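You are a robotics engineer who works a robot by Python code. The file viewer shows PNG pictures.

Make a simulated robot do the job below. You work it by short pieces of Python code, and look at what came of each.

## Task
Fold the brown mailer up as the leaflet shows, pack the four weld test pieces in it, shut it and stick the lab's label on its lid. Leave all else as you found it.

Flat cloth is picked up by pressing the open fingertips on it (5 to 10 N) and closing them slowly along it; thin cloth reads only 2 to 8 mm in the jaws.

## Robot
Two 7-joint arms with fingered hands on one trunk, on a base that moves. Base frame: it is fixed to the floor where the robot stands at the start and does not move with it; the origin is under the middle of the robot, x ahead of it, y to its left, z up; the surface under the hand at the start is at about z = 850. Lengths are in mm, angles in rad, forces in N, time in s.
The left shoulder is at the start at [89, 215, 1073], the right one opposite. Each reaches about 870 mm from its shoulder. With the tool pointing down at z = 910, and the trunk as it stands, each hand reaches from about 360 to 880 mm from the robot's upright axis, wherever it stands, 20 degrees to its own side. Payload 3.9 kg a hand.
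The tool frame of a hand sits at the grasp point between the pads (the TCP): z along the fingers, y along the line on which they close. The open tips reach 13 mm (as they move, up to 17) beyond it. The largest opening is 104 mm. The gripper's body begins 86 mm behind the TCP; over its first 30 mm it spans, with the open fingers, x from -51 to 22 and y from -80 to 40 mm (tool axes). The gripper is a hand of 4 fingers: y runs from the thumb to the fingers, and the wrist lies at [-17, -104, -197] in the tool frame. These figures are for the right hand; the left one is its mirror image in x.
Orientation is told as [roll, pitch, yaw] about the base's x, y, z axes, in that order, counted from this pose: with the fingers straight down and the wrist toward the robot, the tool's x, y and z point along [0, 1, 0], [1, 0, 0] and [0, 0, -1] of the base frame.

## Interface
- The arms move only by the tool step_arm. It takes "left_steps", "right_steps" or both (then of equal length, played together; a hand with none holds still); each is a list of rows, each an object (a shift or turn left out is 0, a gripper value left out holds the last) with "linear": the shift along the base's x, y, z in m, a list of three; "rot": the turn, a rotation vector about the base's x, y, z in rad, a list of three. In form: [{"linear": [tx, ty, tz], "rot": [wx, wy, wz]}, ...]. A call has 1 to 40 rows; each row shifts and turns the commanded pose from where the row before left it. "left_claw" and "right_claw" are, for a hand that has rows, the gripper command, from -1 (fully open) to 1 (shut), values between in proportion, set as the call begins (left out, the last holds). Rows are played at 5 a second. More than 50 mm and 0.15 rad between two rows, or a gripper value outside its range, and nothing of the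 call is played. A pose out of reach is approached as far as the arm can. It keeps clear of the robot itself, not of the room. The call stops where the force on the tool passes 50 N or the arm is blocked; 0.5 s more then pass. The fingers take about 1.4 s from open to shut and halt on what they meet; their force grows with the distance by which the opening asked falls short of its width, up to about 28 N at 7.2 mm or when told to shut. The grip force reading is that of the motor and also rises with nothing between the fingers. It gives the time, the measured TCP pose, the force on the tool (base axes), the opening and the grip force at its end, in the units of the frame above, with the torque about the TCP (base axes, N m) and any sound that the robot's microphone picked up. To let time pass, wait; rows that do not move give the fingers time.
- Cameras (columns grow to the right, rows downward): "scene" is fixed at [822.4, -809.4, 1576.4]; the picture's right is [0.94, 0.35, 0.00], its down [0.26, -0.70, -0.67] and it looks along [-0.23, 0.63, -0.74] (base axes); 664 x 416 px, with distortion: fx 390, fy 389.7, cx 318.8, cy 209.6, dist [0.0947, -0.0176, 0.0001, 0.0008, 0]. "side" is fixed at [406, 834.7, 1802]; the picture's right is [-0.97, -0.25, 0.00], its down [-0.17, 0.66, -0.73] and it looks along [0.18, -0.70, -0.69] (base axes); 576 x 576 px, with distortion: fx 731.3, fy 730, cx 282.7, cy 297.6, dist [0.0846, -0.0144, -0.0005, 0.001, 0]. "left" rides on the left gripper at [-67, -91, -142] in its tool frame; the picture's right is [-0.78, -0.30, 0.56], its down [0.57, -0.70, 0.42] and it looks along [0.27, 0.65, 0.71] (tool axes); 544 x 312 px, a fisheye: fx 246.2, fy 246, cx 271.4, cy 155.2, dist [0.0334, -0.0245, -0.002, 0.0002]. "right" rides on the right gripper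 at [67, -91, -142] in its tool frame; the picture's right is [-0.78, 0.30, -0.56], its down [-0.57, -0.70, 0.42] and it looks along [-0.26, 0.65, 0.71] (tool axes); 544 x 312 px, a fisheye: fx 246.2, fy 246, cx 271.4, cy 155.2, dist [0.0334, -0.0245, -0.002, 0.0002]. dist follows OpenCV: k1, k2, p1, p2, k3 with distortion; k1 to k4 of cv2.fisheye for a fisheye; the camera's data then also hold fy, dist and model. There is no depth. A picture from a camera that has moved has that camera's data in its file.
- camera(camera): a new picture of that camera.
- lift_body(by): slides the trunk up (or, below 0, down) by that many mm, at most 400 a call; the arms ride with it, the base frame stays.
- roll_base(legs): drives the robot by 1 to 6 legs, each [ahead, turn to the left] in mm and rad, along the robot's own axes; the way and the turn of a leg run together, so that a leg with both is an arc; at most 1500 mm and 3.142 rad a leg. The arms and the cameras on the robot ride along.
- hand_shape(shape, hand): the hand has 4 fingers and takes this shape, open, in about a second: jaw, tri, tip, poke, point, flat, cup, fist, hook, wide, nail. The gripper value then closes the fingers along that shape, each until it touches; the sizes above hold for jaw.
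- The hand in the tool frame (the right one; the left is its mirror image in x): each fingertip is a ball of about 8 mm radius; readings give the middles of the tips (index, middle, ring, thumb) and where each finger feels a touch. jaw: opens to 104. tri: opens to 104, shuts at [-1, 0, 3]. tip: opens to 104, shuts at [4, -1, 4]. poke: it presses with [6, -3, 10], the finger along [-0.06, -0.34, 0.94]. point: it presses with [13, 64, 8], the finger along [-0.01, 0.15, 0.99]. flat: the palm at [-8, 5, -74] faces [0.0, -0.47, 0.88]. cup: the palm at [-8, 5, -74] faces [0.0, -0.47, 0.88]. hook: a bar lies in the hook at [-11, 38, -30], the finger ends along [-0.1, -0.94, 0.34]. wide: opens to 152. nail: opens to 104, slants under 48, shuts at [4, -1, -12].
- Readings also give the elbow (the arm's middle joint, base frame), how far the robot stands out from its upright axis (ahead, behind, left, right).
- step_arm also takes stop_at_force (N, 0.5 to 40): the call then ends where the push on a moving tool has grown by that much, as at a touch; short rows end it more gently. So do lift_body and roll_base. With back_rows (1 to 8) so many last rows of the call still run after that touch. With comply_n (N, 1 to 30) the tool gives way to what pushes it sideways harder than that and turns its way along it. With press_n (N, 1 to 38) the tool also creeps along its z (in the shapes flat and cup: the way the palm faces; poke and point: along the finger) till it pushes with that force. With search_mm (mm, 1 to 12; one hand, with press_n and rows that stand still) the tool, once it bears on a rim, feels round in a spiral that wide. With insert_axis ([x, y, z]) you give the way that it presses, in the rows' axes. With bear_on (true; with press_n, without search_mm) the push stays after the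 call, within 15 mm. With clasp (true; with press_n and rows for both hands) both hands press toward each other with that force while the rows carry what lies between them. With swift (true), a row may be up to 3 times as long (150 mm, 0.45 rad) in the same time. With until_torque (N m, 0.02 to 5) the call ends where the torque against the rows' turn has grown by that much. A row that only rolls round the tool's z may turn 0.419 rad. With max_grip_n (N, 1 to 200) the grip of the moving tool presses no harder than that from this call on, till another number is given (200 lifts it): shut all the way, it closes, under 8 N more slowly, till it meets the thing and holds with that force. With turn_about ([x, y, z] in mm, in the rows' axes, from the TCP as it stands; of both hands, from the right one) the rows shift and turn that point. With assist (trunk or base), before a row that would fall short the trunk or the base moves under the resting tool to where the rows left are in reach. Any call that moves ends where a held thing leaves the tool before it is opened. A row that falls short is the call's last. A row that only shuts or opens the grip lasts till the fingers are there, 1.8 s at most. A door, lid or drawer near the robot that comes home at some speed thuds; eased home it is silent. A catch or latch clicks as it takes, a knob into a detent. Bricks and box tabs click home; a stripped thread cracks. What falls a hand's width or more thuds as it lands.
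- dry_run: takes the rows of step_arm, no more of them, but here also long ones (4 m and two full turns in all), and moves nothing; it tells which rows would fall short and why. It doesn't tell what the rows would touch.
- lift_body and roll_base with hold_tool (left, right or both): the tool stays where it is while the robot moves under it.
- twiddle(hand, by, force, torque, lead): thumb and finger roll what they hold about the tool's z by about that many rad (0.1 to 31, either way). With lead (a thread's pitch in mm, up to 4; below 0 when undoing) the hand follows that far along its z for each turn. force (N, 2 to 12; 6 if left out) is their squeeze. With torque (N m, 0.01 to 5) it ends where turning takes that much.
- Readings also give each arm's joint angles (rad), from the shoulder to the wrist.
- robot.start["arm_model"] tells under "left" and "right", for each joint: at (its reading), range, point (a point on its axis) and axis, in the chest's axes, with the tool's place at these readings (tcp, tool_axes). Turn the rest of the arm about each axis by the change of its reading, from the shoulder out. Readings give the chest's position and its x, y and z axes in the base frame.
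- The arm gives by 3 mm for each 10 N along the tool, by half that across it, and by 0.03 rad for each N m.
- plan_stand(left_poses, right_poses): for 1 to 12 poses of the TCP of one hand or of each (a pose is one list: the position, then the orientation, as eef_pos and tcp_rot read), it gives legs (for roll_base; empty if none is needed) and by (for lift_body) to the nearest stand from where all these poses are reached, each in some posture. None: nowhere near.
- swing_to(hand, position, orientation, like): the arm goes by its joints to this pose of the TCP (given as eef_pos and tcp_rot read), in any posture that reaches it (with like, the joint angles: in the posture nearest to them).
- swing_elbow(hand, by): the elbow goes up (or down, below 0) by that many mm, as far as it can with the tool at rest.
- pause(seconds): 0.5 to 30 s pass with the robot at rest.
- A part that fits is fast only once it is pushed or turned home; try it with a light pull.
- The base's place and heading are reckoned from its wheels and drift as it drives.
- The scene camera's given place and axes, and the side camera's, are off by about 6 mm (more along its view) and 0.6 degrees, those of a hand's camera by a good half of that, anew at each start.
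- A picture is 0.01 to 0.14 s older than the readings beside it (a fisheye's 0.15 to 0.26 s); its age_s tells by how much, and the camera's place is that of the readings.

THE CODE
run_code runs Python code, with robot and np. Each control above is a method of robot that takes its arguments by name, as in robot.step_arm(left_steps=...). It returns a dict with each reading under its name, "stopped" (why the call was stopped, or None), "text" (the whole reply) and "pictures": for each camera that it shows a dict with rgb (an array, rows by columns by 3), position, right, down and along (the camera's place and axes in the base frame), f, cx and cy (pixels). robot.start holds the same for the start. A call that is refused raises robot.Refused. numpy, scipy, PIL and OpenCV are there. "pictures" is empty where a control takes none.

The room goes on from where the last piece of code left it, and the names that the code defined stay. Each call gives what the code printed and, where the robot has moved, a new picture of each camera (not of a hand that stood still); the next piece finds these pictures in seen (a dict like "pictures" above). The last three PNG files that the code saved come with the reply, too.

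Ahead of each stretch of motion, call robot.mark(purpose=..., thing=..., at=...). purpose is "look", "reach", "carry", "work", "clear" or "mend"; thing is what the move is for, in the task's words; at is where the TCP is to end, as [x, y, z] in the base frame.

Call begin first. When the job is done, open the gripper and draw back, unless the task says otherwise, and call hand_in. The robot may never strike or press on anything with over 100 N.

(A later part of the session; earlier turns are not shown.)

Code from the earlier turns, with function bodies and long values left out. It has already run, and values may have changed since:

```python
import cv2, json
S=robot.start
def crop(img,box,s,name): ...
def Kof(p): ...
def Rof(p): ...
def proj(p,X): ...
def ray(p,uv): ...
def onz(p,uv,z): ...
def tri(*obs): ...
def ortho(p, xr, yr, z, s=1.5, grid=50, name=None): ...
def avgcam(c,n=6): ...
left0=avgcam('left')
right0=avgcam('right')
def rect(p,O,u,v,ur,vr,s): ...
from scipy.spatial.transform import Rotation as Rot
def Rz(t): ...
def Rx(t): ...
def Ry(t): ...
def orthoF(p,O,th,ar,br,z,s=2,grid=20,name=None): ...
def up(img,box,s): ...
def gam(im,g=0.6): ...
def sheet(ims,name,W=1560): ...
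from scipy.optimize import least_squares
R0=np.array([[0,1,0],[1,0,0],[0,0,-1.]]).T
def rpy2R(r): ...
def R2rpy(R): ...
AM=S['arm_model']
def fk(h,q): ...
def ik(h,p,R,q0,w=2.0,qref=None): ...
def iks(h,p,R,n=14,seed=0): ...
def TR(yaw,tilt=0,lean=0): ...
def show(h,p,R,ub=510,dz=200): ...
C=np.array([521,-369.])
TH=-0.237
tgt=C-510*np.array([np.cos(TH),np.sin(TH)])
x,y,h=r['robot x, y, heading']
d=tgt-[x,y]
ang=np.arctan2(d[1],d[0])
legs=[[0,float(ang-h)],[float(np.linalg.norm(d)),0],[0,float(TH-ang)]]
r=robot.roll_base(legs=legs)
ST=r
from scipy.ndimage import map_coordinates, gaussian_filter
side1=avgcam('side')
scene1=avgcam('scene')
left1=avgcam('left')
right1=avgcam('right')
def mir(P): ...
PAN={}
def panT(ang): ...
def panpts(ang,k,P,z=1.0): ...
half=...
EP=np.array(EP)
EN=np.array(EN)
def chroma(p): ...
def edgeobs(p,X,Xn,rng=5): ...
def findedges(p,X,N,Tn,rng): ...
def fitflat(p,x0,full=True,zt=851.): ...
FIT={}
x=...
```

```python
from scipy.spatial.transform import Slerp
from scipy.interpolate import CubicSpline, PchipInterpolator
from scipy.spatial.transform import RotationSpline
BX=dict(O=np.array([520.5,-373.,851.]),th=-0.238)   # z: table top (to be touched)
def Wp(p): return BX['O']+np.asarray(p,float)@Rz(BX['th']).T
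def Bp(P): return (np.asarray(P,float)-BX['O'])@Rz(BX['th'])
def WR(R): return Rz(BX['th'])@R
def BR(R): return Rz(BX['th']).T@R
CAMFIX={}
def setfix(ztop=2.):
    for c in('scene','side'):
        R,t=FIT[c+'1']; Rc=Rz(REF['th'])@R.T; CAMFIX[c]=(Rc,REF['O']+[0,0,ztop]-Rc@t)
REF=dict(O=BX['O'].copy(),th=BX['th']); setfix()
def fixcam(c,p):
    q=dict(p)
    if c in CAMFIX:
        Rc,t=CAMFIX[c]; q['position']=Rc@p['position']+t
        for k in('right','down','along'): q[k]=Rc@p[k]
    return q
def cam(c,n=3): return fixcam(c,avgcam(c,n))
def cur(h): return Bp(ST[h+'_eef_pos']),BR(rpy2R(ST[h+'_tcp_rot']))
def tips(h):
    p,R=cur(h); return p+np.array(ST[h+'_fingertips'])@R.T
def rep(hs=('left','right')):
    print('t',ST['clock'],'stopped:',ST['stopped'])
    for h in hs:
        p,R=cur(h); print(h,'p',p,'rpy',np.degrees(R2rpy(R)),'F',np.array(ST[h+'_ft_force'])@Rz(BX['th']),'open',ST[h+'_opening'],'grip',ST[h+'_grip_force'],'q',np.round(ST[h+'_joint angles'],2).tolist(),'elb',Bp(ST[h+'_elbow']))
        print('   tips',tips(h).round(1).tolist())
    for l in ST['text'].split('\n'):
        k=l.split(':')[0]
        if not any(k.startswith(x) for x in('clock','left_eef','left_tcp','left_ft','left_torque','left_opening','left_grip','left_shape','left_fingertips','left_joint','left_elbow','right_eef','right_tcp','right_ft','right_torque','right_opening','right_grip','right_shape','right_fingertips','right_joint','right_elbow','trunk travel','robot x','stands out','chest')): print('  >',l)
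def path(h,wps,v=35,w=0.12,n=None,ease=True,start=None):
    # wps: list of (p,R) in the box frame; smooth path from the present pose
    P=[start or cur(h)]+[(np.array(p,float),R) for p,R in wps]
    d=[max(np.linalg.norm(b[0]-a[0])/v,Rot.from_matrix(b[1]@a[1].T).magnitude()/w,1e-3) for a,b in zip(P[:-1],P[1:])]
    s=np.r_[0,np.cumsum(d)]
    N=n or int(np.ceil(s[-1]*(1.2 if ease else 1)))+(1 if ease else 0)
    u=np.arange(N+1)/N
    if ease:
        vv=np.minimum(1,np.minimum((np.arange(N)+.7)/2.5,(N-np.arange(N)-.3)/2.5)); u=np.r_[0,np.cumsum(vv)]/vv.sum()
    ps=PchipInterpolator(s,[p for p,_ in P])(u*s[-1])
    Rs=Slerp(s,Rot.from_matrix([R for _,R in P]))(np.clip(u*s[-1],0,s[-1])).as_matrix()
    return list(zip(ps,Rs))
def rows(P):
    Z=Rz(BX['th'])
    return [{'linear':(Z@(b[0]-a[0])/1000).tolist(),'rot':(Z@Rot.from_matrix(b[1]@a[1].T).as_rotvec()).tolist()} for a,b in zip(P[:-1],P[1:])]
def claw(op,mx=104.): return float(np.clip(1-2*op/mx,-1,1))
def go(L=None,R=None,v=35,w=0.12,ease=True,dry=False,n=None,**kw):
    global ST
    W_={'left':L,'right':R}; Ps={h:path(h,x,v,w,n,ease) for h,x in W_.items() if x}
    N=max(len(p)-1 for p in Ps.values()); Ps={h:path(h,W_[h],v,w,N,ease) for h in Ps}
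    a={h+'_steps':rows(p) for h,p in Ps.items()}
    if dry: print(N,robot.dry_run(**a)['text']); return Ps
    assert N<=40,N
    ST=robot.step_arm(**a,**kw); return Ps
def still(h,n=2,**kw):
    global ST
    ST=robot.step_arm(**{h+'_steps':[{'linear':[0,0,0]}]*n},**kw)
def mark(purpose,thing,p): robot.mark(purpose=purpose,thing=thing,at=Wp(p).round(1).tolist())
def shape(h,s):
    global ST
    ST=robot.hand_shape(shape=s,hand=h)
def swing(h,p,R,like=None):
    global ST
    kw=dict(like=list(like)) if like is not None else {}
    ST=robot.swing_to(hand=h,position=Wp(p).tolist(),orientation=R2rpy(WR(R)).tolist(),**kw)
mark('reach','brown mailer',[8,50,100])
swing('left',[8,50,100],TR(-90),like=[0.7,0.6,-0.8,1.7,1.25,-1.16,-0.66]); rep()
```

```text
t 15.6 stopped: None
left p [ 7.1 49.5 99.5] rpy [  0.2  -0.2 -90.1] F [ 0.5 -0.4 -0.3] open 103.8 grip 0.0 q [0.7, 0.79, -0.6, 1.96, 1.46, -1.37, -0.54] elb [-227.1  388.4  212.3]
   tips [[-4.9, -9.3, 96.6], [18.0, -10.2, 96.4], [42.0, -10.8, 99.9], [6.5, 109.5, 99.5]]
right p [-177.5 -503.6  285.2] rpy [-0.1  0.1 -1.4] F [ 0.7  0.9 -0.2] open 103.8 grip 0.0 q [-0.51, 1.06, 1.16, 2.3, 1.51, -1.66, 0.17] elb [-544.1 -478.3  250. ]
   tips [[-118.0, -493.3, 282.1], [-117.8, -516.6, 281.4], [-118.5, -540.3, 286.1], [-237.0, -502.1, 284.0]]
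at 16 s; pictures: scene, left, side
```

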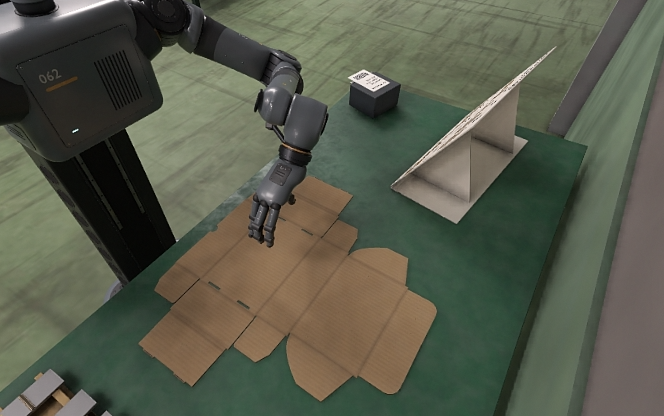

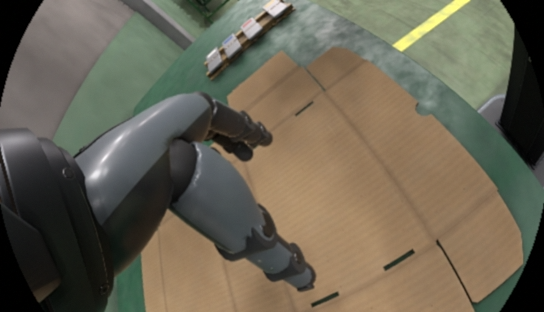

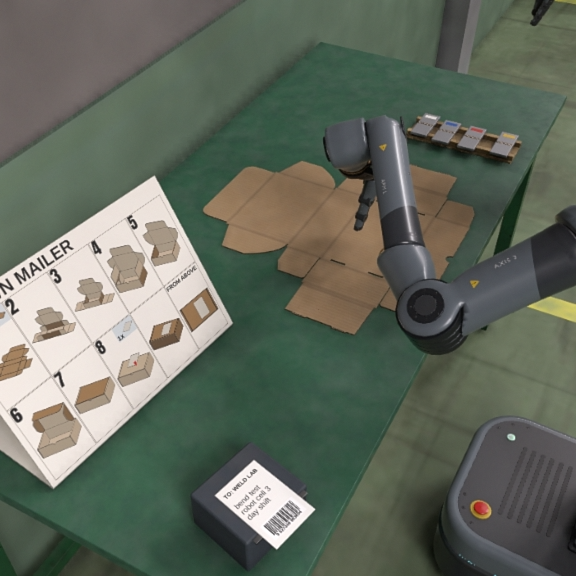

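```python
side2=cam('side',6); left2=cam('left',4)
print(np.round(fitflat(left2,(520.5,-373,-.238))[0],4).tolist())
mark('reach','brown mailer',[-152,-65,50])
shape('right','nail')
wl=[([8,50,24],TR(-90))]; wr=[([-165,-200,150],TR(0,10)),([-152,-65,50],TR(0,15))]
go(L=wl,R=wr,dry=True)
go(L=wl,R=wr,right_claw=claw(30)); rep()
mark('work','brown mailer',[8,50,13])
still('left',3,press_n=10,bear_on=True); rep()
```

```text
[521.0348, -368.9938, -0.234, 5.9616, 0.0015, 0.0099]
19 right hand would fall short: row 4, 5, 6, 7, 8, 9, 10, 11, 12, 13, 14, 15, 16, 17, 18, 19 (row 4: joint 4 at its end (1 is at the shoulder); short by 25.0 mm and 0.017 rad; another posture of the arm reaches the last pose; with assist the robot looks for a place from which the rows are in reach)
left fingertips at the last pose, as now bent (base frame): [[515.0, -381.0, 872.0], [537.0, -387.0, 871.0], [560.0, -393.0, 875.0], [554.0, -268.0, 874.0]]
right fingertips at the last pose, as now bent (base frame): [[416.0, -403.0, 913.0], [342.0, -408.0, 940.0], [331.0, -425.0, 946.0], [302.0, -387.0, 885.0]]
t 18.1 stopped: None
left p [ 8.7 49.3 86.7] rpy [  0.3  -0.1 -90.2] F [0.9 0.2 0.8] open 103.8 grip 0.1 q [0.69, 0.78, -0.62, 1.95, 1.45, -1.35, -0.56] elb [-228.1  388.7  203.4]
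   tips [[-3.5, -9.4, 83.7], [19.4, -10.4, 83.5], [43.4, -11.0, 87.0], [8.2, 109.3, 86.8]]
right p [-176.5 -442.3  265.1] rpy [ 0.1 -1.7 -1.4] F [-0.2 -0.5 -0.3] open 32.6 grip 10.6 q [-0.74, 1.05, 1.2, 2.51, 1.52, -1.45, 0.32] elb [-585.4 -468.6  270.3]
   tips [[-156.5, -434.5, 277.3], [-182.5, -453.3, 311.1], [-185.6, -472.5, 319.0], [-203.7, -441.2, 277.5]]
  > right hand out of reach, approached as far as the arm can: row 4 (row 4: joint 4 at its end (1 is at the shoulder); short by 25.0 mm and 0.017 rad)
  > left joints allow a turn about the tool's z of: [2.793, -2.094]
  > right joints allow a turn about the tool's z of: [0.0, -2.269]
t 19.1 stopped: None
left p [ 9.5 49.4 74.8] rpy [  0.2  -0.1 -90.2] F [-0.4  0.2  0.1] open 103.8 grip 0.1 q [0.67, 0.78, -0.63, 1.94, 1.43, -1.33, -0.58] elb [-231.2  387.3  199.6]
   tips [[-2.7, -9.3, 71.8], [20.2, -10.3, 71.6], [44.2, -10.9, 75.1], [9.0, 109.4, 74.9]]
right p [-176.2 -442.6  265. ] rpy [ 0.1 -1.7 -1.4] F [-0.3  0.5 -0.5] open 29.9 grip 0.0 q [-0.74, 1.05, 1.2, 2.51, 1.52, -1.45, 0.32] elb [-585.4 -468.6  270.3]
   tips [[-153.7, -434.5, 276.8], [-180.2, -453.0, 309.7], [-185.3, -472.9, 318.9], [-200.3, -441.8, 277.4]]
  > left_mean force: [0.05, -0.41, -0.01]
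  > left_still pressing with: 10
  > right_mean force: [-0.43, -0.01, -0.02]
  > left joints allow a turn about the tool's z of: [2.793, -2.094]
at 19 s; pictures: scene, right, left, side
```

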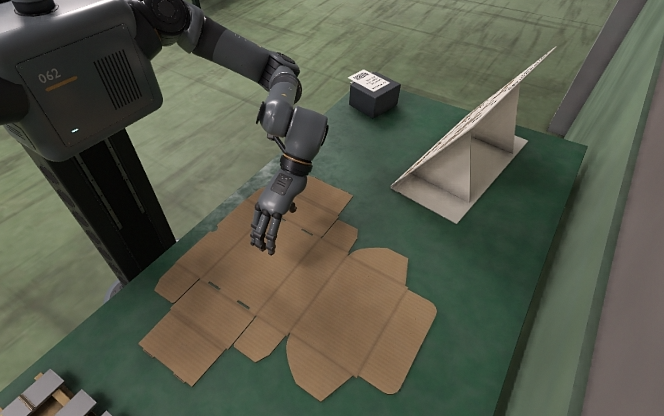

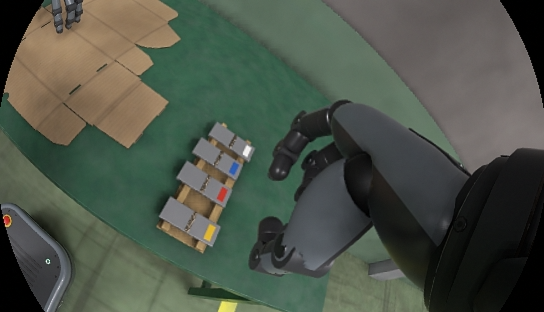

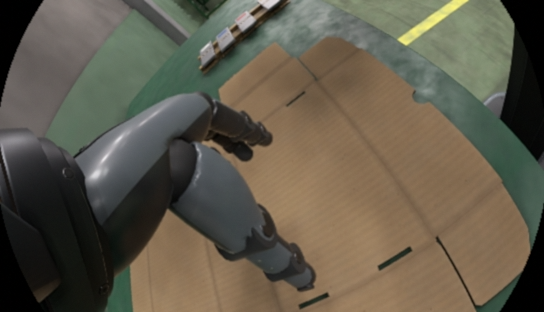

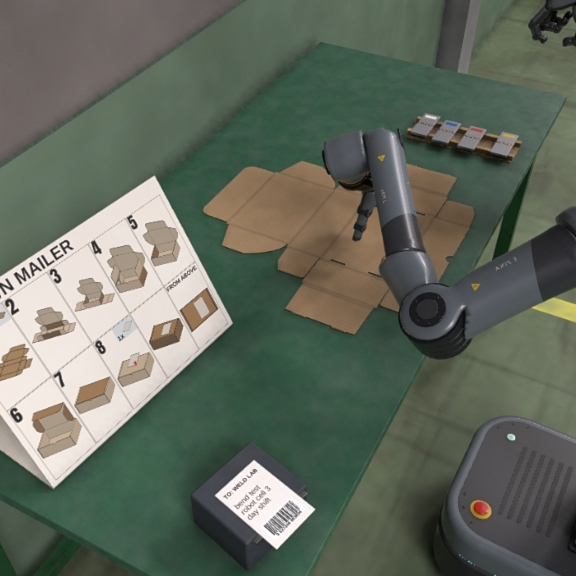

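```python
right2=cam('right',6); side3=cam('side',6)
sheet([gam(up(right2['rgb'],(235,100,335,285),6)),gam(up(side3['rgb'],(520,0,576,56),14))],'a.png')
print(ST['right_fingertips'])
def check(a):
    t=robot.dry_run(**a)['text']; bad='short' in t.split('\n')[0] and 'would fall short' in t
    return bad,t
def go(L=None,R=None,v=35,w=0.12,ease=True,dry=False,n=None,force=False,**kw):
    global ST
    W_={'left':L,'right':R}; Ps={h:path(h,x,v,w,n,ease) for h,x in W_.items() if x}
    N=max(len(p)-1 for p in Ps.values()); Ps={h:path(h,W_[h],v,w,N,ease) for h in Ps}
    a={h+'_steps':rows(p) for h,p in Ps.items()}
    assert N<=40,N
    bad,t=check(a)
    if dry: print(N,[l for l in t.split('\n') if 'fingertips' not in l]); return Ps
    if bad and not force: raise RuntimeError(t)
    ST=robot.step_arm(**a,**kw)
    if 'out of reach' in ST['text']: rep(); raise RuntimeError('short')
    return Ps
for yaw in(0,20,35):
    go(R=[([-140,-300,130],TR(yaw,10)),([-145,-65,40],TR(yaw,15)),([-145,-65,5],TR(yaw,15)),([-80,-65,70],TR(yaw,15))],dry=True)
```

```text
[[8.7, 22.6, -11.1], [-10.4, -2.4, -44.8], [-30.4, -6.7, -54.2], [0.2, -23.7, -13.1]]
21 ['right hand would fall short: row 2, 3, 4, 5, 6, 7, 8, 9, 10, 11, 12, 13, 14, 15, 16, 17 (row 2: joint 1, 4 at its end (1 is at the shoulder); short by 23.0 mm and 0.017 rad; another posture of the arm reaches the last pose; with assist the robot looks for a place from which the rows are in reach)']
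21 ['right hand would fall short: row 2, 3, 4, 5, 6, 7, 8, 9, 10, 11, 12, 13, 14, 15, 16, 17 (row 2: joint 1, 4 at its end (1 is at the shoulder); short by 22.0 mm and 0.035 rad; another posture of the arm reaches the last pose; with assist the robot looks for a place from which the rows are in reach)']
21 ['right hand would fall short: row 2, 3, 4, 5, 6, 7, 8, 9, 10, 11, 12, 13, 14, 15, 16 (row 2: joint 1, 4 at its end (1 is at the shoulder); short by 12.0 mm and 0.035 rad; another posture of the arm reaches the last pose; with assist the robot looks for a place from which the rows are in reach)']
at 19 s; pictures: scene, side, a.png
```

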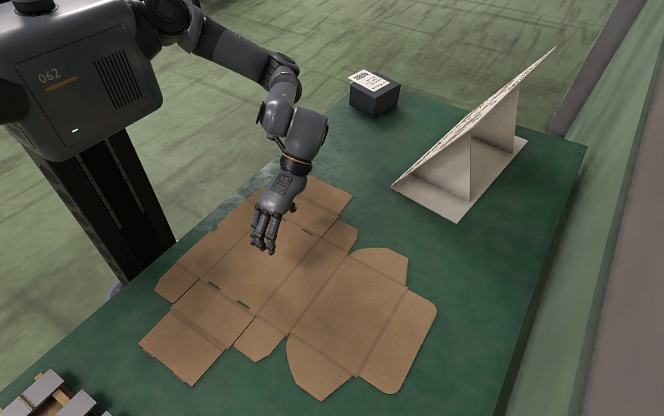

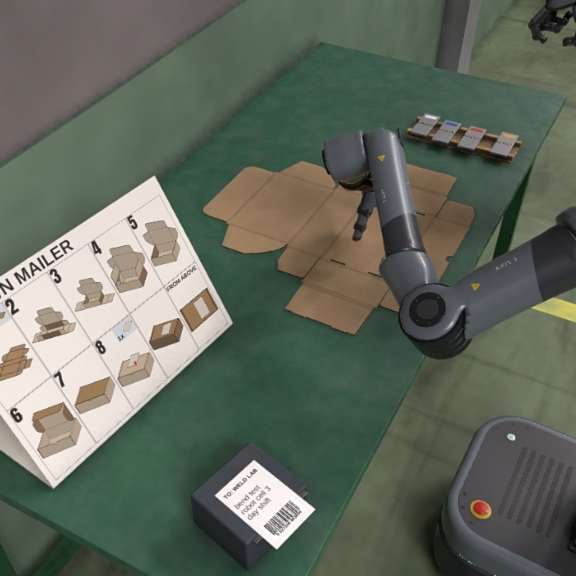

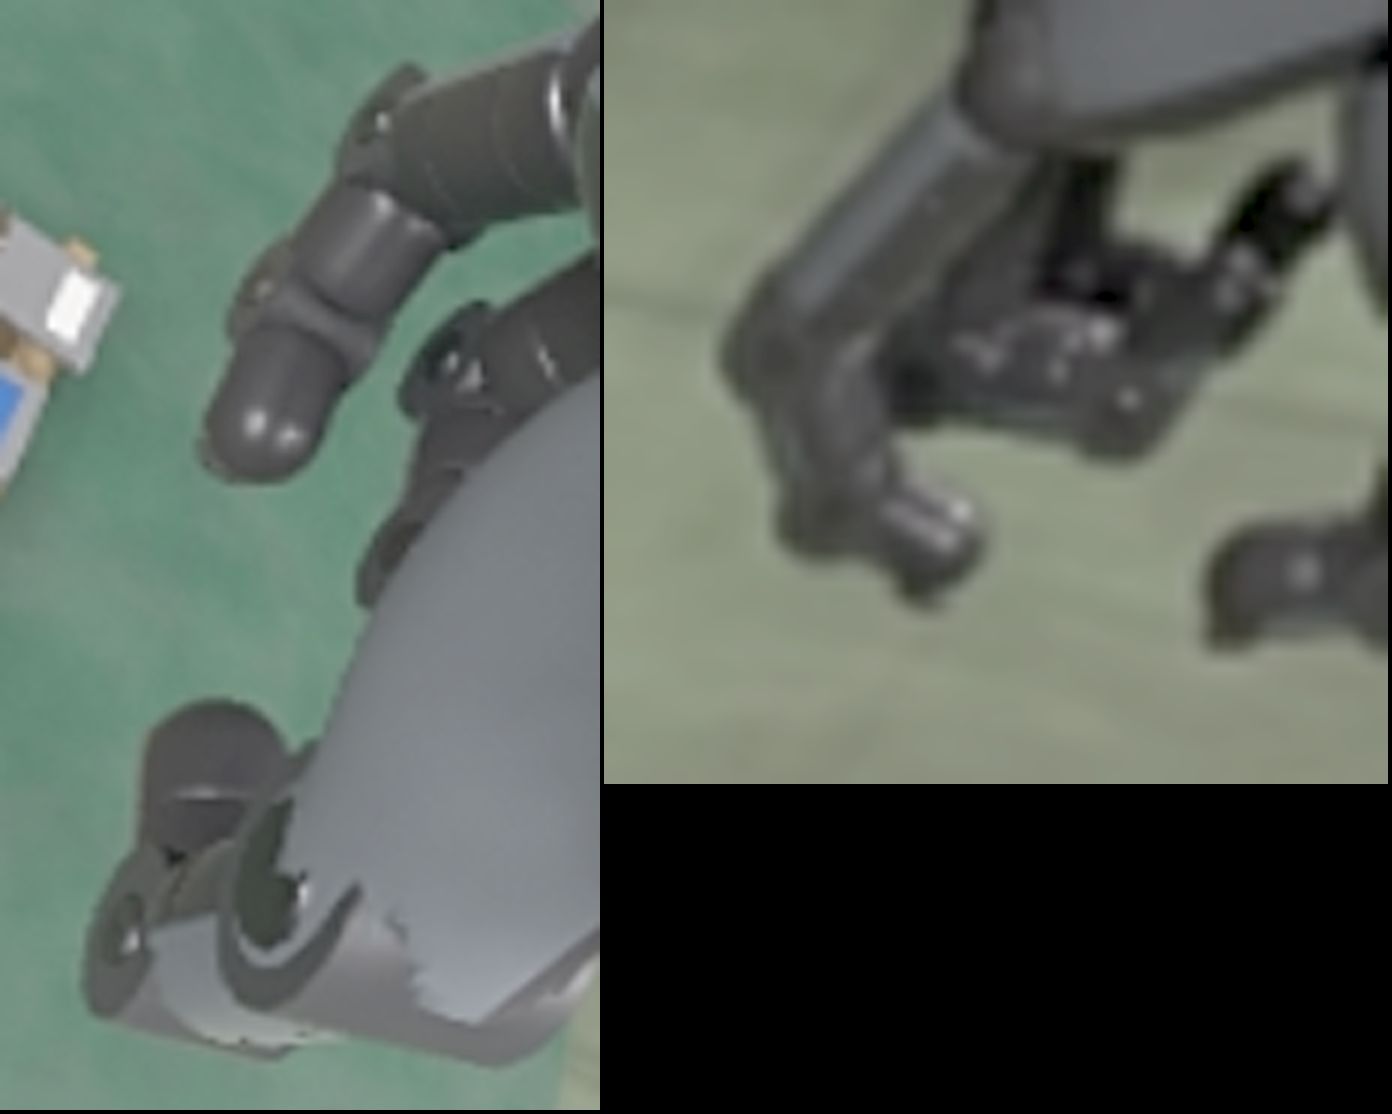

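```python
def chest():
    return np.array(ST['chest position']),np.array(ST['chest axes']).T
def tochest(p,R):
    c,A=chest(); return A.T@(Wp(p)-c),A.T@WR(R)
def fromchest(P):
    c,A=chest(); return Bp(P@A.T+c)
p_,R_,pts=fk('right',ST['right_joint angles']); print(fromchest(p_),cur('right')[0],fromchest(pts[3]))
def show(h,p,R,n=20):
    print(h,p); out=iks(h,*tochest(p,R),n=n)
    for q in out:
        pts=fromchest(fk(h,q)[2]); print('   ',np.round(q,2).tolist(),'elbow',pts[3],'wrist',pts[5])
    return out
for yaw in(15,30,45): show('right',[-145,-65,20],TR(yaw,9))
for yaw in(15,30):
    go(R=[([-60,-400,170],TR(yaw,5)),([-90,-200,70],TR(yaw,9)),([-145,-65,30],TR(yaw,9)),([-145,-65,5],TR(yaw,9)),([-80,-65,70],TR(yaw,9))],dry=True)
```

```text
[-175.4 -442.4  264.4] [-176.2 -442.6  265. ] [-585.3 -467.6  270.6]
right [-145, -65, 20]
    [-0.35, 0.39, -0.86, 2.46, -0.4, -1.24, 0.52] elbow [-535.4 -303.6   80.6] wrist [-269.9 -115.9  197.7]
    [2.07, 0.57, -2.23, 2.46, -2.7, 1.15, -0.65] elbow [-166.5 -236.3  504.4] wrist [-269.9 -115.7  197.8]
right [-145, -65, 20]
    [-0.54, 0.04, -0.23, 2.46, -2.81, 1.22, 2.65] elbow [-571.6 -212.8   81.7] wrist [-252.5 -146.7  197.7]
    [-0.75, -0.35, -0.72, 2.46, -0.22, -1.25, -0.59] elbow [-585.5  -84.8  126.1] wrist [-252.1 -146.2  197.7]
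    [0.04, 0.97, -0.53, 2.46, -2.67, 1.06, -2.62] elbow [-412.6 -450.7  169.2] wrist [-251.4 -146.8  197.6]
right [-145, -65, 20]
    [-0.3, 0.44, -0.21, 2.36, -2.45, 1.19, 2.73] elbow [-509.4 -334.2   84.8] wrist [-227.7 -171.7  197.7]
    [0.76, 1.36, -1.16, 2.41, -2.48, 0.66, -2.41] elbow [-314.1 -484.1  313.9] wrist [-227.7 -171.6  197.8]
    [1.41, 1.32, -2.24, 2.46, -0.35, -0.6, 1.74] elbow [-264.2 -458.4  387.5] wrist [-227.5 -171.8  197.5]
24 ['right hand would fall short: row 16, 17, 18, 19, 20 (row 16: joint 2, 4 at its end (1 is at the shoulder); short by 10.0 mm and 0.0 rad; another posture of the arm reaches the last pose; with assist the robot looks for a place from which the rows are in reach)']
24 ['right hand would fall short: row 14, 15, 16, 17, 18, 19 (row 14: joint 4 at its end (1 is at the shoulder); short by 18.0 mm and 0.0 rad; another posture of the arm reaches the last pose; with assist the robot looks for a place from which the rows are in reach)']
at 19 s; pictures: scene, side
```

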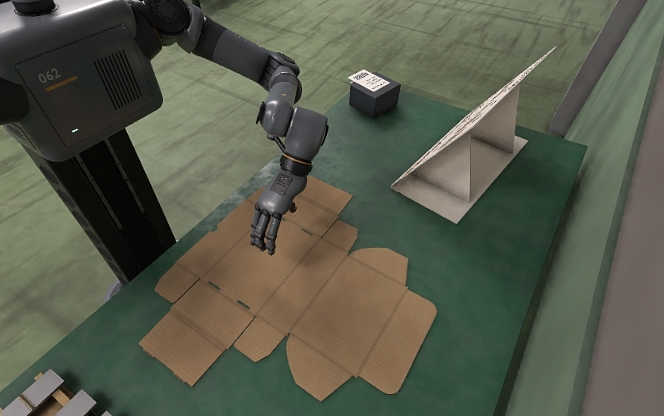

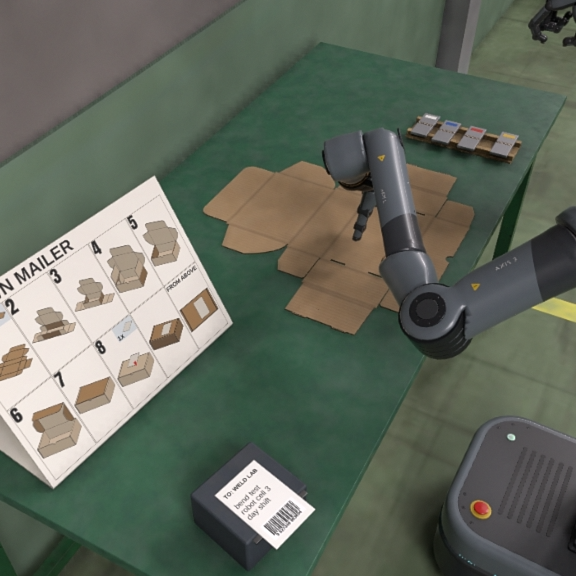

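```python
mark('reach','brown mailer',[-145,-65,25])
ST=robot.lift_body(by=80,hold_tool='left'); rep()
for yaw in(25,):
    go(R=[([-70,-400,200],TR(yaw,5)),([-100,-200,70],TR(yaw,9)),([-145,-65,30],TR(yaw,9)),([-145,-65,5],TR(yaw,9)),([-80,-65,70],TR(yaw,9))],dry=True)
go(L=[([8,50,22],TR(-90))],R=[([-70,-400,200],TR(25,5)),([-100,-200,70],TR(25,9)),([-145,-65,25],TR(25,9))]); rep()
mark('work','brown mailer',[8,50,13])
still('left',5,press_n=10,bear_on=True); rep()
```

```text
t 21.1 stopped: None
left p [ 8.1 49.9 69.9] rpy [  0.1  -0.1 -90.2] F [ 0.6  0.  -0.3] open 103.8 grip 0.0 q [0.59, 0.72, -0.73, 1.82, 1.34, -1.21, -0.7] elb [-244.6  378.   257.4]
   tips [[-4.1, -8.9, 66.9], [18.8, -9.8, 66.6], [42.8, -10.4, 70.1], [7.6, 109.9, 70.0]]
right p [-176.2 -443.7  343.2] rpy [ 0.1 -1.7 -1.4] F [-0.6 -0.2  0.2] open 29.9 grip 0.1 q [-0.75, 1.05, 1.2, 2.51, 1.52, -1.44, 0.32] elb [-585.5 -465.9  352.4]
   tips [[-153.7, -435.6, 355.0], [-180.2, -454.1, 387.9], [-185.2, -474.0, 397.1], [-200.4, -443.2, 356.4]]
  > left_still pressing with: 10
25 ['every row is in reach']
t 25.6 stopped: None
left p [ 8.4 50.4 21.8] rpy [ -0.2   0.2 -89.8] F [ 0.2 -0.4  0.3] open 103.8 grip 0.0 q [0.56, 0.68, -0.77, 1.74, 1.31, -1.15, -0.76] elb [-250.8  371.2  242.1]
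   tips [[-3.4, -8.4, 18.6], [19.5, -9.3, 18.2], [43.5, -9.7, 21.5], [7.4, 110.4, 22.2]]
right p [-142.9  -63.1   27.1] rpy [ 0.1 -8.9 24.9] F [-0.3  0.1  0.9] open 29.9 grip 0.1 q [-0.34, 0.54, -0.82, 2.32, -0.24, -0.95, 0.49] elb [-530.4 -343.8  173. ]
   tips [[-127.8, -46.5, 41.6], [-146.9, -76.4, 71.0], [-143.6, -97.0, 79.6], [-166.1, -74.0, 37.2]]
  > left joints allow a turn about the tool's z of: [2.618, -2.618]
  > right joints allow a turn about the tool's z of: [0.873, -5.411]
t 27.0 stopped: None
left p [ 8.7 50.8 12.5] rpy [  0.1  -0.9 -90. ] F [-1.6  2.2  9. ] open 103.1 grip 0.0 q [0.55, 0.67, -0.77, 1.71, 1.31, -1.13, -0.8] elb [-257.2  367.7  235.3]
   tips [[-3.3, -8.1, 10.3], [19.4, -8.2, 9.8], [43.6, -9.4, 13.5], [8.0, 110.8, 11.8]]
right p [-145.   -62.2   25.3] rpy [ 0.2 -9.  25. ] F [-0.3 -0.9 -0.3] open 29.9 grip 0.0 q [-0.34, 0.54, -0.82, 2.32, -0.24, -0.95, 0.49] elb [-532.8 -347.9  176. ]
   tips [[-130.0, -45.7, 39.8], [-149.1, -75.7, 69.1], [-145.8, -96.3, 77.7], [-168.2, -73.2, 35.3]]
  > left_mean force: [-0.53, 1.51, 5.22]
  > left_still pressing with: 10
  > left_touch: [-, [10.3, 62.0, 12.2], -, -]
  > right_mean force: [-0.12, -0.14, 0.18]
  > left joints allow a turn about the tool's z of: [2.618, -2.443]
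at 27 s; pictures: scene, right, left, side
```

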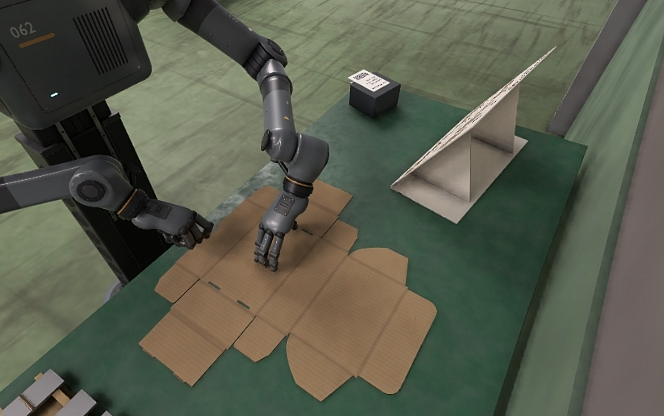

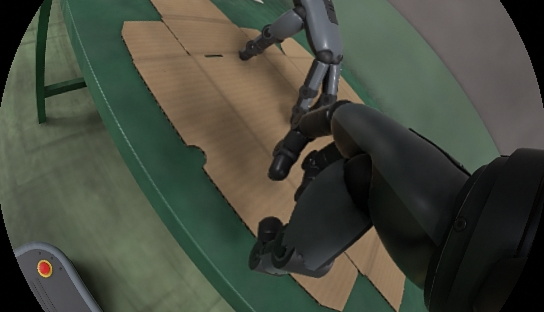

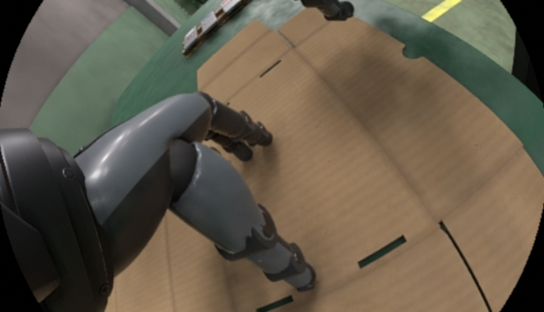

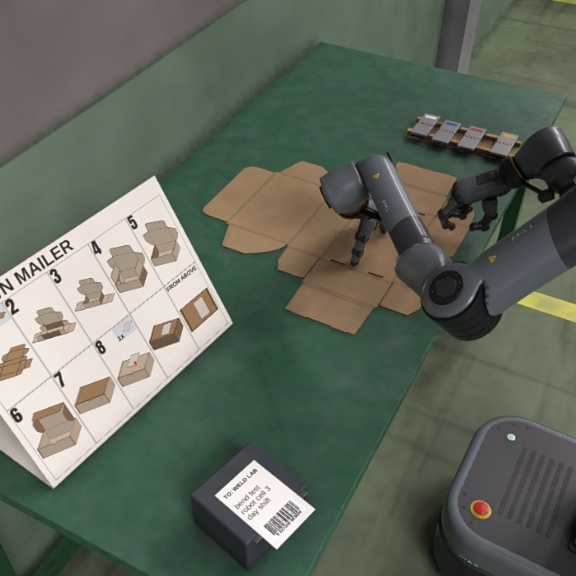

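```python
def overlay(p,ang={},box=None,s=2,g=0.75,pts=None,O=None,th=None,only=None,draw=True):
    H,W=p['rgb'].shape[:2]; box=box or (0,0,W,H); im=gam(up(p['rgb'],box,s),g).copy()
    O=BX['O'] if O is None else O; th=BX['th'] if th is None else th
    f=lambda X:((proj(p,O+X@Rz(th).T)-box[:2]+.5)*s-.5)
    T=panT(ang)
    if draw:
      for k,(par,hp,ax,poly) in PAN.items():
        if only and k not in only: continue
        P=np.array(poly+[poly[0]],float); Q=np.concatenate([np.linspace(a,b,8) for a,b in zip(P[:-1],P[1:])])
        R,t=T[k]; uv=f(np.c_[Q,np.full(len(Q),1.3)]@R.T+t)
        for a,b in zip(uv[:-1],uv[1:]):
            if min(a.min(),b.min())>-3000 and max(a.max(),b.max())<6000: cv2.line(im,tuple((a*16).astype(int)),tuple((b*16).astype(int)),(0,255,255),1,cv2.LINE_AA,4)
    if pts is not None:
        for u in f(np.array(pts,float).reshape(-1,3)):
            if u.min()>-3000: cv2.circle(im,tuple((u*16).astype(int)),40,(255,0,0),-1,cv2.LINE_AA,4)
    return im
r_=cam('right');l_=cam('left');s_=cam('side')
tp=np.r_[tips('left'),tips('right')]
sheet([overlay(r_,pts=tp,box=(100,0,420,312),s=3),overlay(l_,pts=tp,box=(280,0,440,70),s=5,draw=False),overlay(s_,pts=tp,box=(425,175,510,250),s=8,draw=False)],'a.png')
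print(np.round(fitflat(r_,(520.5,-373,-.238),False,852.3)[0],4).tolist(),np.round(fitflat(r_,(520.5,-373,-.238),True,852.3)[0],4).tolist())
```

```text
[517.4521, -368.8441, -0.2407, -0.0005, 0.0, -0.0] [518.4461, -370.2912, -0.2364, -1.0454, 0.0035, -0.004]
at 27 s; pictures: a.png
```

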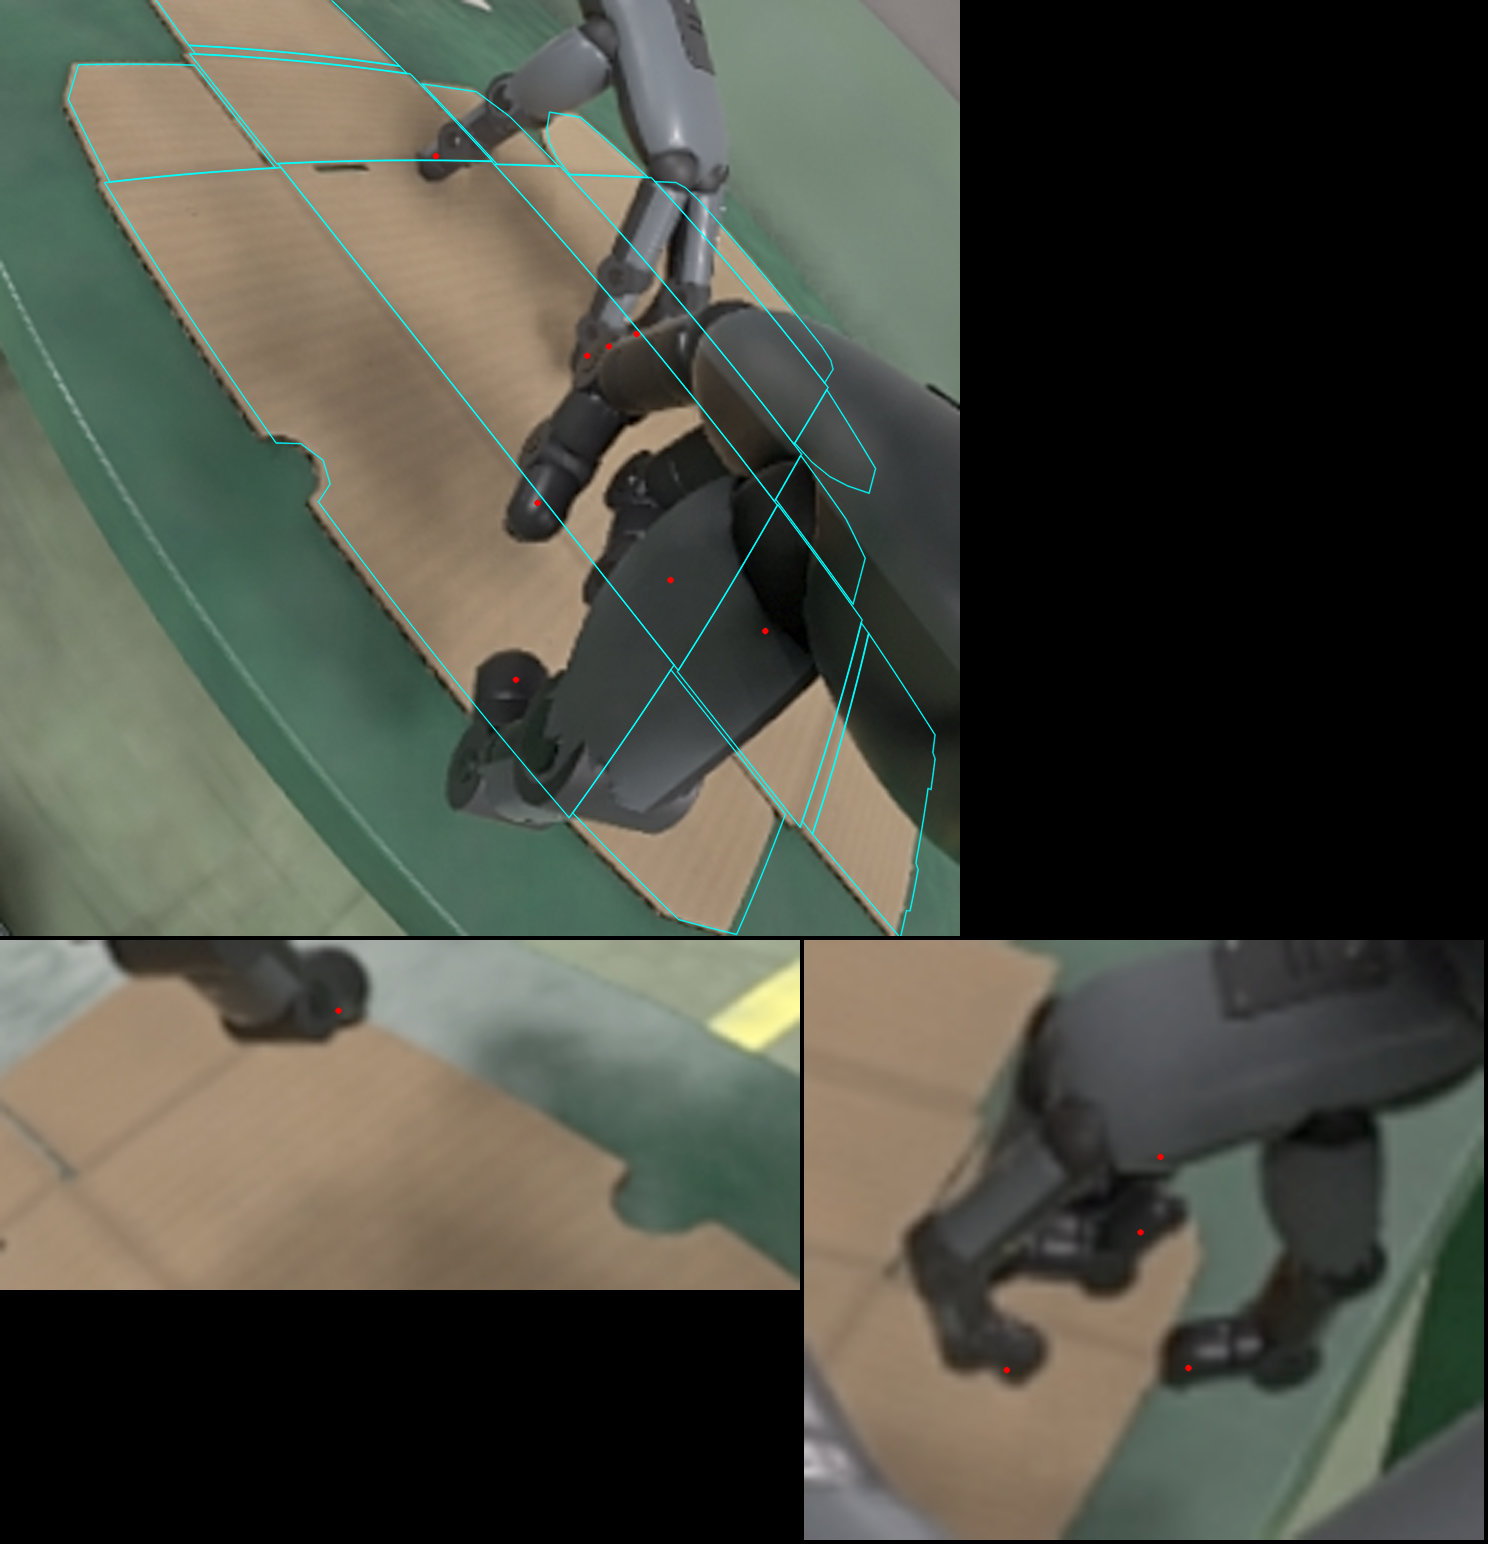

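```python
def mountfix(p,x):
    q=dict(p); Rc=Rof(p); Rn=Rot.from_rotvec(x[3:6]).as_matrix()@Rc
    q['position']=p['position']+Rc.T@x[:3]; q['right'],q['down'],q['along']=Rn; return q
P3=np.c_[EP,np.zeros(len(EP))];N3=np.c_[EN,np.zeros(len(EP))];T3=np.c_[-EN[:,1],EN[:,0],np.zeros(len(EP))]
views=[('left',left0,0),('right',right0,0),('left',left1,1),('right',right1,1),('left',left2,1),('right',right2,1),('left',l_,1),('right',r_,1)]
obs=[]
for c,p,k in views:
    x,n,sd,(R,t)=fitflat(p,(520,-371,-.237),True,852.3); ok,tg,nn=findedges(p,P3@R.T+t,N3@R.T,T3@R.T,3.5); obs.append((ok,tg,nn)); print(c,n,round(sd,2))
pr,Rr=Wp(cur('right')[0]),WR(cur('right')[1]); tpw=Wp(tp)
ptobs=[('right',r_,tpw[7],(100+512/3-.5,684/3-.5)),('right',r_,tpw[4],(100+532/3-.5,514/3-.5)),('right',r_,tpw[3],(100+433/3-.5,166/3-.5))]
def res(x):
    M={'left':x[:6],'right':x[6:12]}; out=[]
    for (c,p,k),(ok,tg,nn) in zip(views,obs):
        b=x[12+3*k:15+3*k]; X=P3[ok]@Rz(b[2]).T+[b[0],b[1],852.]
        out.append(np.sum((proj(mountfix(p,M[c]),X)-tg[ok])*nn[ok],1)/1.5)
    for c,p,X,uv in ptobs: out.append((proj(mountfix(p,M[c]),X)[0]-uv)/1.)
    out.append(x[:12]/np.array([3,3,3,.006,.006,.006]*2))
    return np.concatenate(out)
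x0=np.r_[np.zeros(12),520,-370,-.235,520,-372,-.238]
sol=least_squares(res,x0,loss='soft_l1',x_scale=[1,1,1,.002,.002,.002]*2+[1,1,.002]*2)
print(np.round(sol.x,4).tolist(),np.std(sol.fun[:-18])*1.5,sol.fun[-18:])
MF={'left':sol.x[:6],'right':sol.x[6:12]}
BX.update(O=np.array([sol.x[15],sol.x[16],850.5]),th=sol.x[17]); REF=dict(O=BX['O'].copy(),th=BX['th']); setfix(1.5)
def cam(c,n=3):
    p=avgcam(c,n); return mountfix(p,MF[c]) if c in MF else fixcam(c,p)
r_=cam('right');l_=cam('left');s_=cam('side');c_=cam('scene');tp=np.r_[tips('left'),tips('right')]
sheet([overlay(r_,pts=tp,box=(100,0,420,312),s=2),overlay(l_,pts=tp,box=(180,0,544,312),s=2),overlay(s_,pts=tp,box=(330,175,510,280),s=4),overlay(c_,pts=tp,box=(150,200,320,290),s=4)],'a.png'); rep()
```

```text
left 221 0.22
right 283 0.26
left 204 0.17
right 171 0.16
left 154 0.18
right 192 0.18
left 101 0.09
right 191 0.33
[0.5597, 1.8584, 2.6426, 0.0035, -0.0005, -0.0055, 2.3246, -6.129, 1.1596, 0.004, 0.009, 0.0011, 522.6408, -365.0452, -0.2354, 522.5584, -368.9837, -0.2375] 0.5292659383453753 [-0.2  7.2  1.   3.7  1.3 -0.6  0.2  0.6  0.9  0.6 -0.1 -0.9  0.8 -2.   0.4  0.7  1.5  0.2]
t 27.0 stopped: None
left p [ 7.6 46.4 13. ] rpy [  0.1  -0.9 -90. ] F [-1.6  2.2  9. ] open 103.1 grip 0.0 q [0.55, 0.67, -0.77, 1.71, 1.31, -1.13, -0.8] elb [-258.1  363.4  235.8]
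   tips [[-4.4, -12.4, 10.8], [18.3, -12.6, 10.3], [42.5, -13.8, 14.0], [7.0, 106.4, 12.3]]
right p [-146.1  -66.6   25.8] rpy [ 0.2 -9.  25. ] F [-0.3 -0.9 -0.3] open 29.9 grip 0.0 q [-0.34, 0.54, -0.82, 2.32, -0.24, -0.95, 0.49] elb [-534.  -352.1  176.5]
   tips [[-131.1, -50.0, 40.3], [-150.1, -80.1, 69.6], [-146.9, -100.6, 78.2], [-169.3, -77.5, 35.8]]
  > left_mean force: [-0.53, 1.51, 5.22]
  > left_still pressing with: 10
  > left_touch: [-, [10.3, 62.0, 12.2], -, -]
  > right_mean force: [-0.12, -0.14, 0.18]
  > left joints allow a turn about the tool's z of: [2.618, -2.443]
at 27 s; pictures: a.png
```

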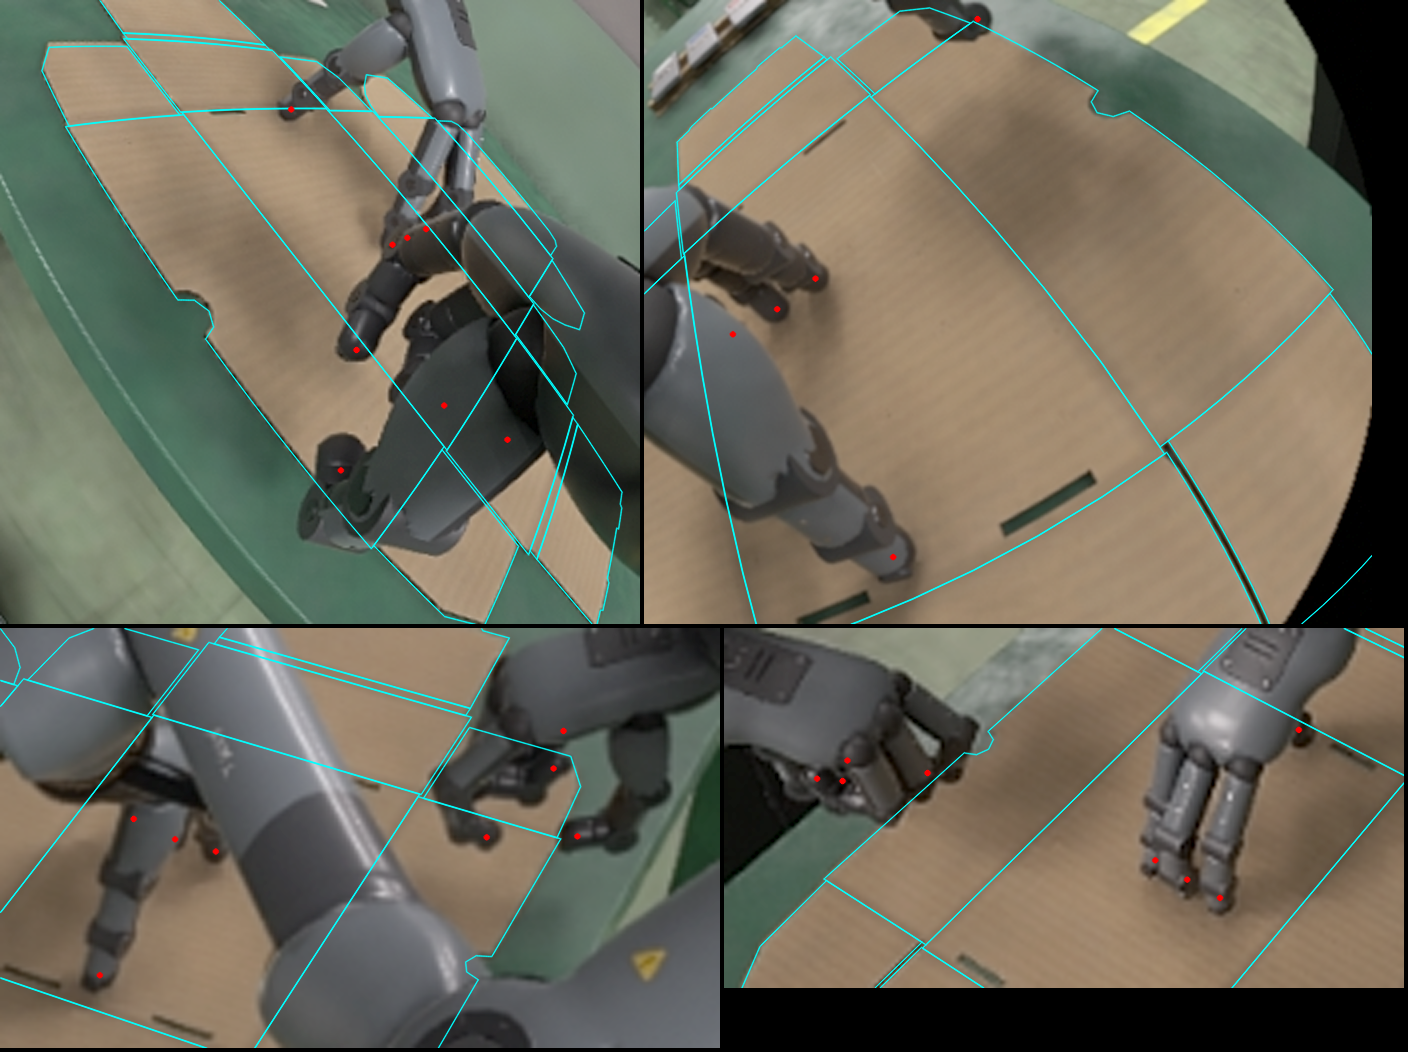

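```python
mark('work','brown mailer',[8,46,13])
ST=robot.step_arm(left_steps=[{'rot':(WR(np.eye(3))@[np.radians(-.7),0,0]).tolist()}]*2+[{'linear':[0,0,0]}]*2,press_n=12,bear_on=True); rep(['left'])
mark('reach','brown mailer',[-145,-66,3])
go(R=[([-145,-66,8],TR(25,8))],v=10)
still('right',5,press_n=3); rep(['right'])
r_=cam('right');l_=cam('left');s_=cam('side');tp=np.r_[tips('left'),tips('right')]
sheet([overlay(r_,box=(200,150,340,312),s=4,draw=False),overlay(l_,box=(280,0,440,70),s=5,draw=False),overlay(s_,box=(425,185,510,260),s=8,draw=False)],'a.png')
```

```text
t 28.2 stopped: None
left p [ 8.2 45.1 13. ] rpy [  0.5  -1.9 -90. ] F [-2.7  2.7 12.9] open 103.9 grip 0.0 q [0.54, 0.67, -0.76, 1.71, 1.32, -1.12, -0.82] elb [-257.2  363.8  236.3]
   tips [[-3.8, -13.8, 11.7], [19.7, -13.7, 11.3], [43.0, -15.1, 15.3], [7.5, 105.5, 9.9]]
  > left_mean force: [-1.22, 3.45, 11.43]
  > left_still pressing with: 12
  > left_touch: [-, [9.1, 61.5, 12.1], -, [0.2, -60.8, 7.6]]
  > right_mean force: [0.0, -0.3, -0.09]
  > left joints allow a turn about the tool's z of: [2.618, -2.443]
t 31.6 stopped: None
right p [-143.5  -66.5    3.8] rpy [-0.1 -8.1 24.9] F [ 0.4 -0.1 -0.2] open 29.9 grip 0.0 q [-0.34, 0.52, -0.82, 2.24, -0.24, -0.91, 0.5] elb [-528.3 -346.5  173.7]
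   tips [[-128.3, -49.8, 17.9], [-147.1, -79.5, 47.8], [-143.7, -99.9, 56.6], [-166.7, -77.3, 14.2]]
  > left_mean force: [0.3, 3.95, 11.16]
  > left_still pressing with: 12
  > left_touch: [-, [9.9, 63.3, 11.4], -, [-4.1, -64.1, 8.5]]
  > right_mean force: [0.26, -0.05, -0.13]
  > right joints allow a turn about the tool's z of: [0.873, -5.411]
at 32 s; pictures: scene, right, left, side, a.png
```

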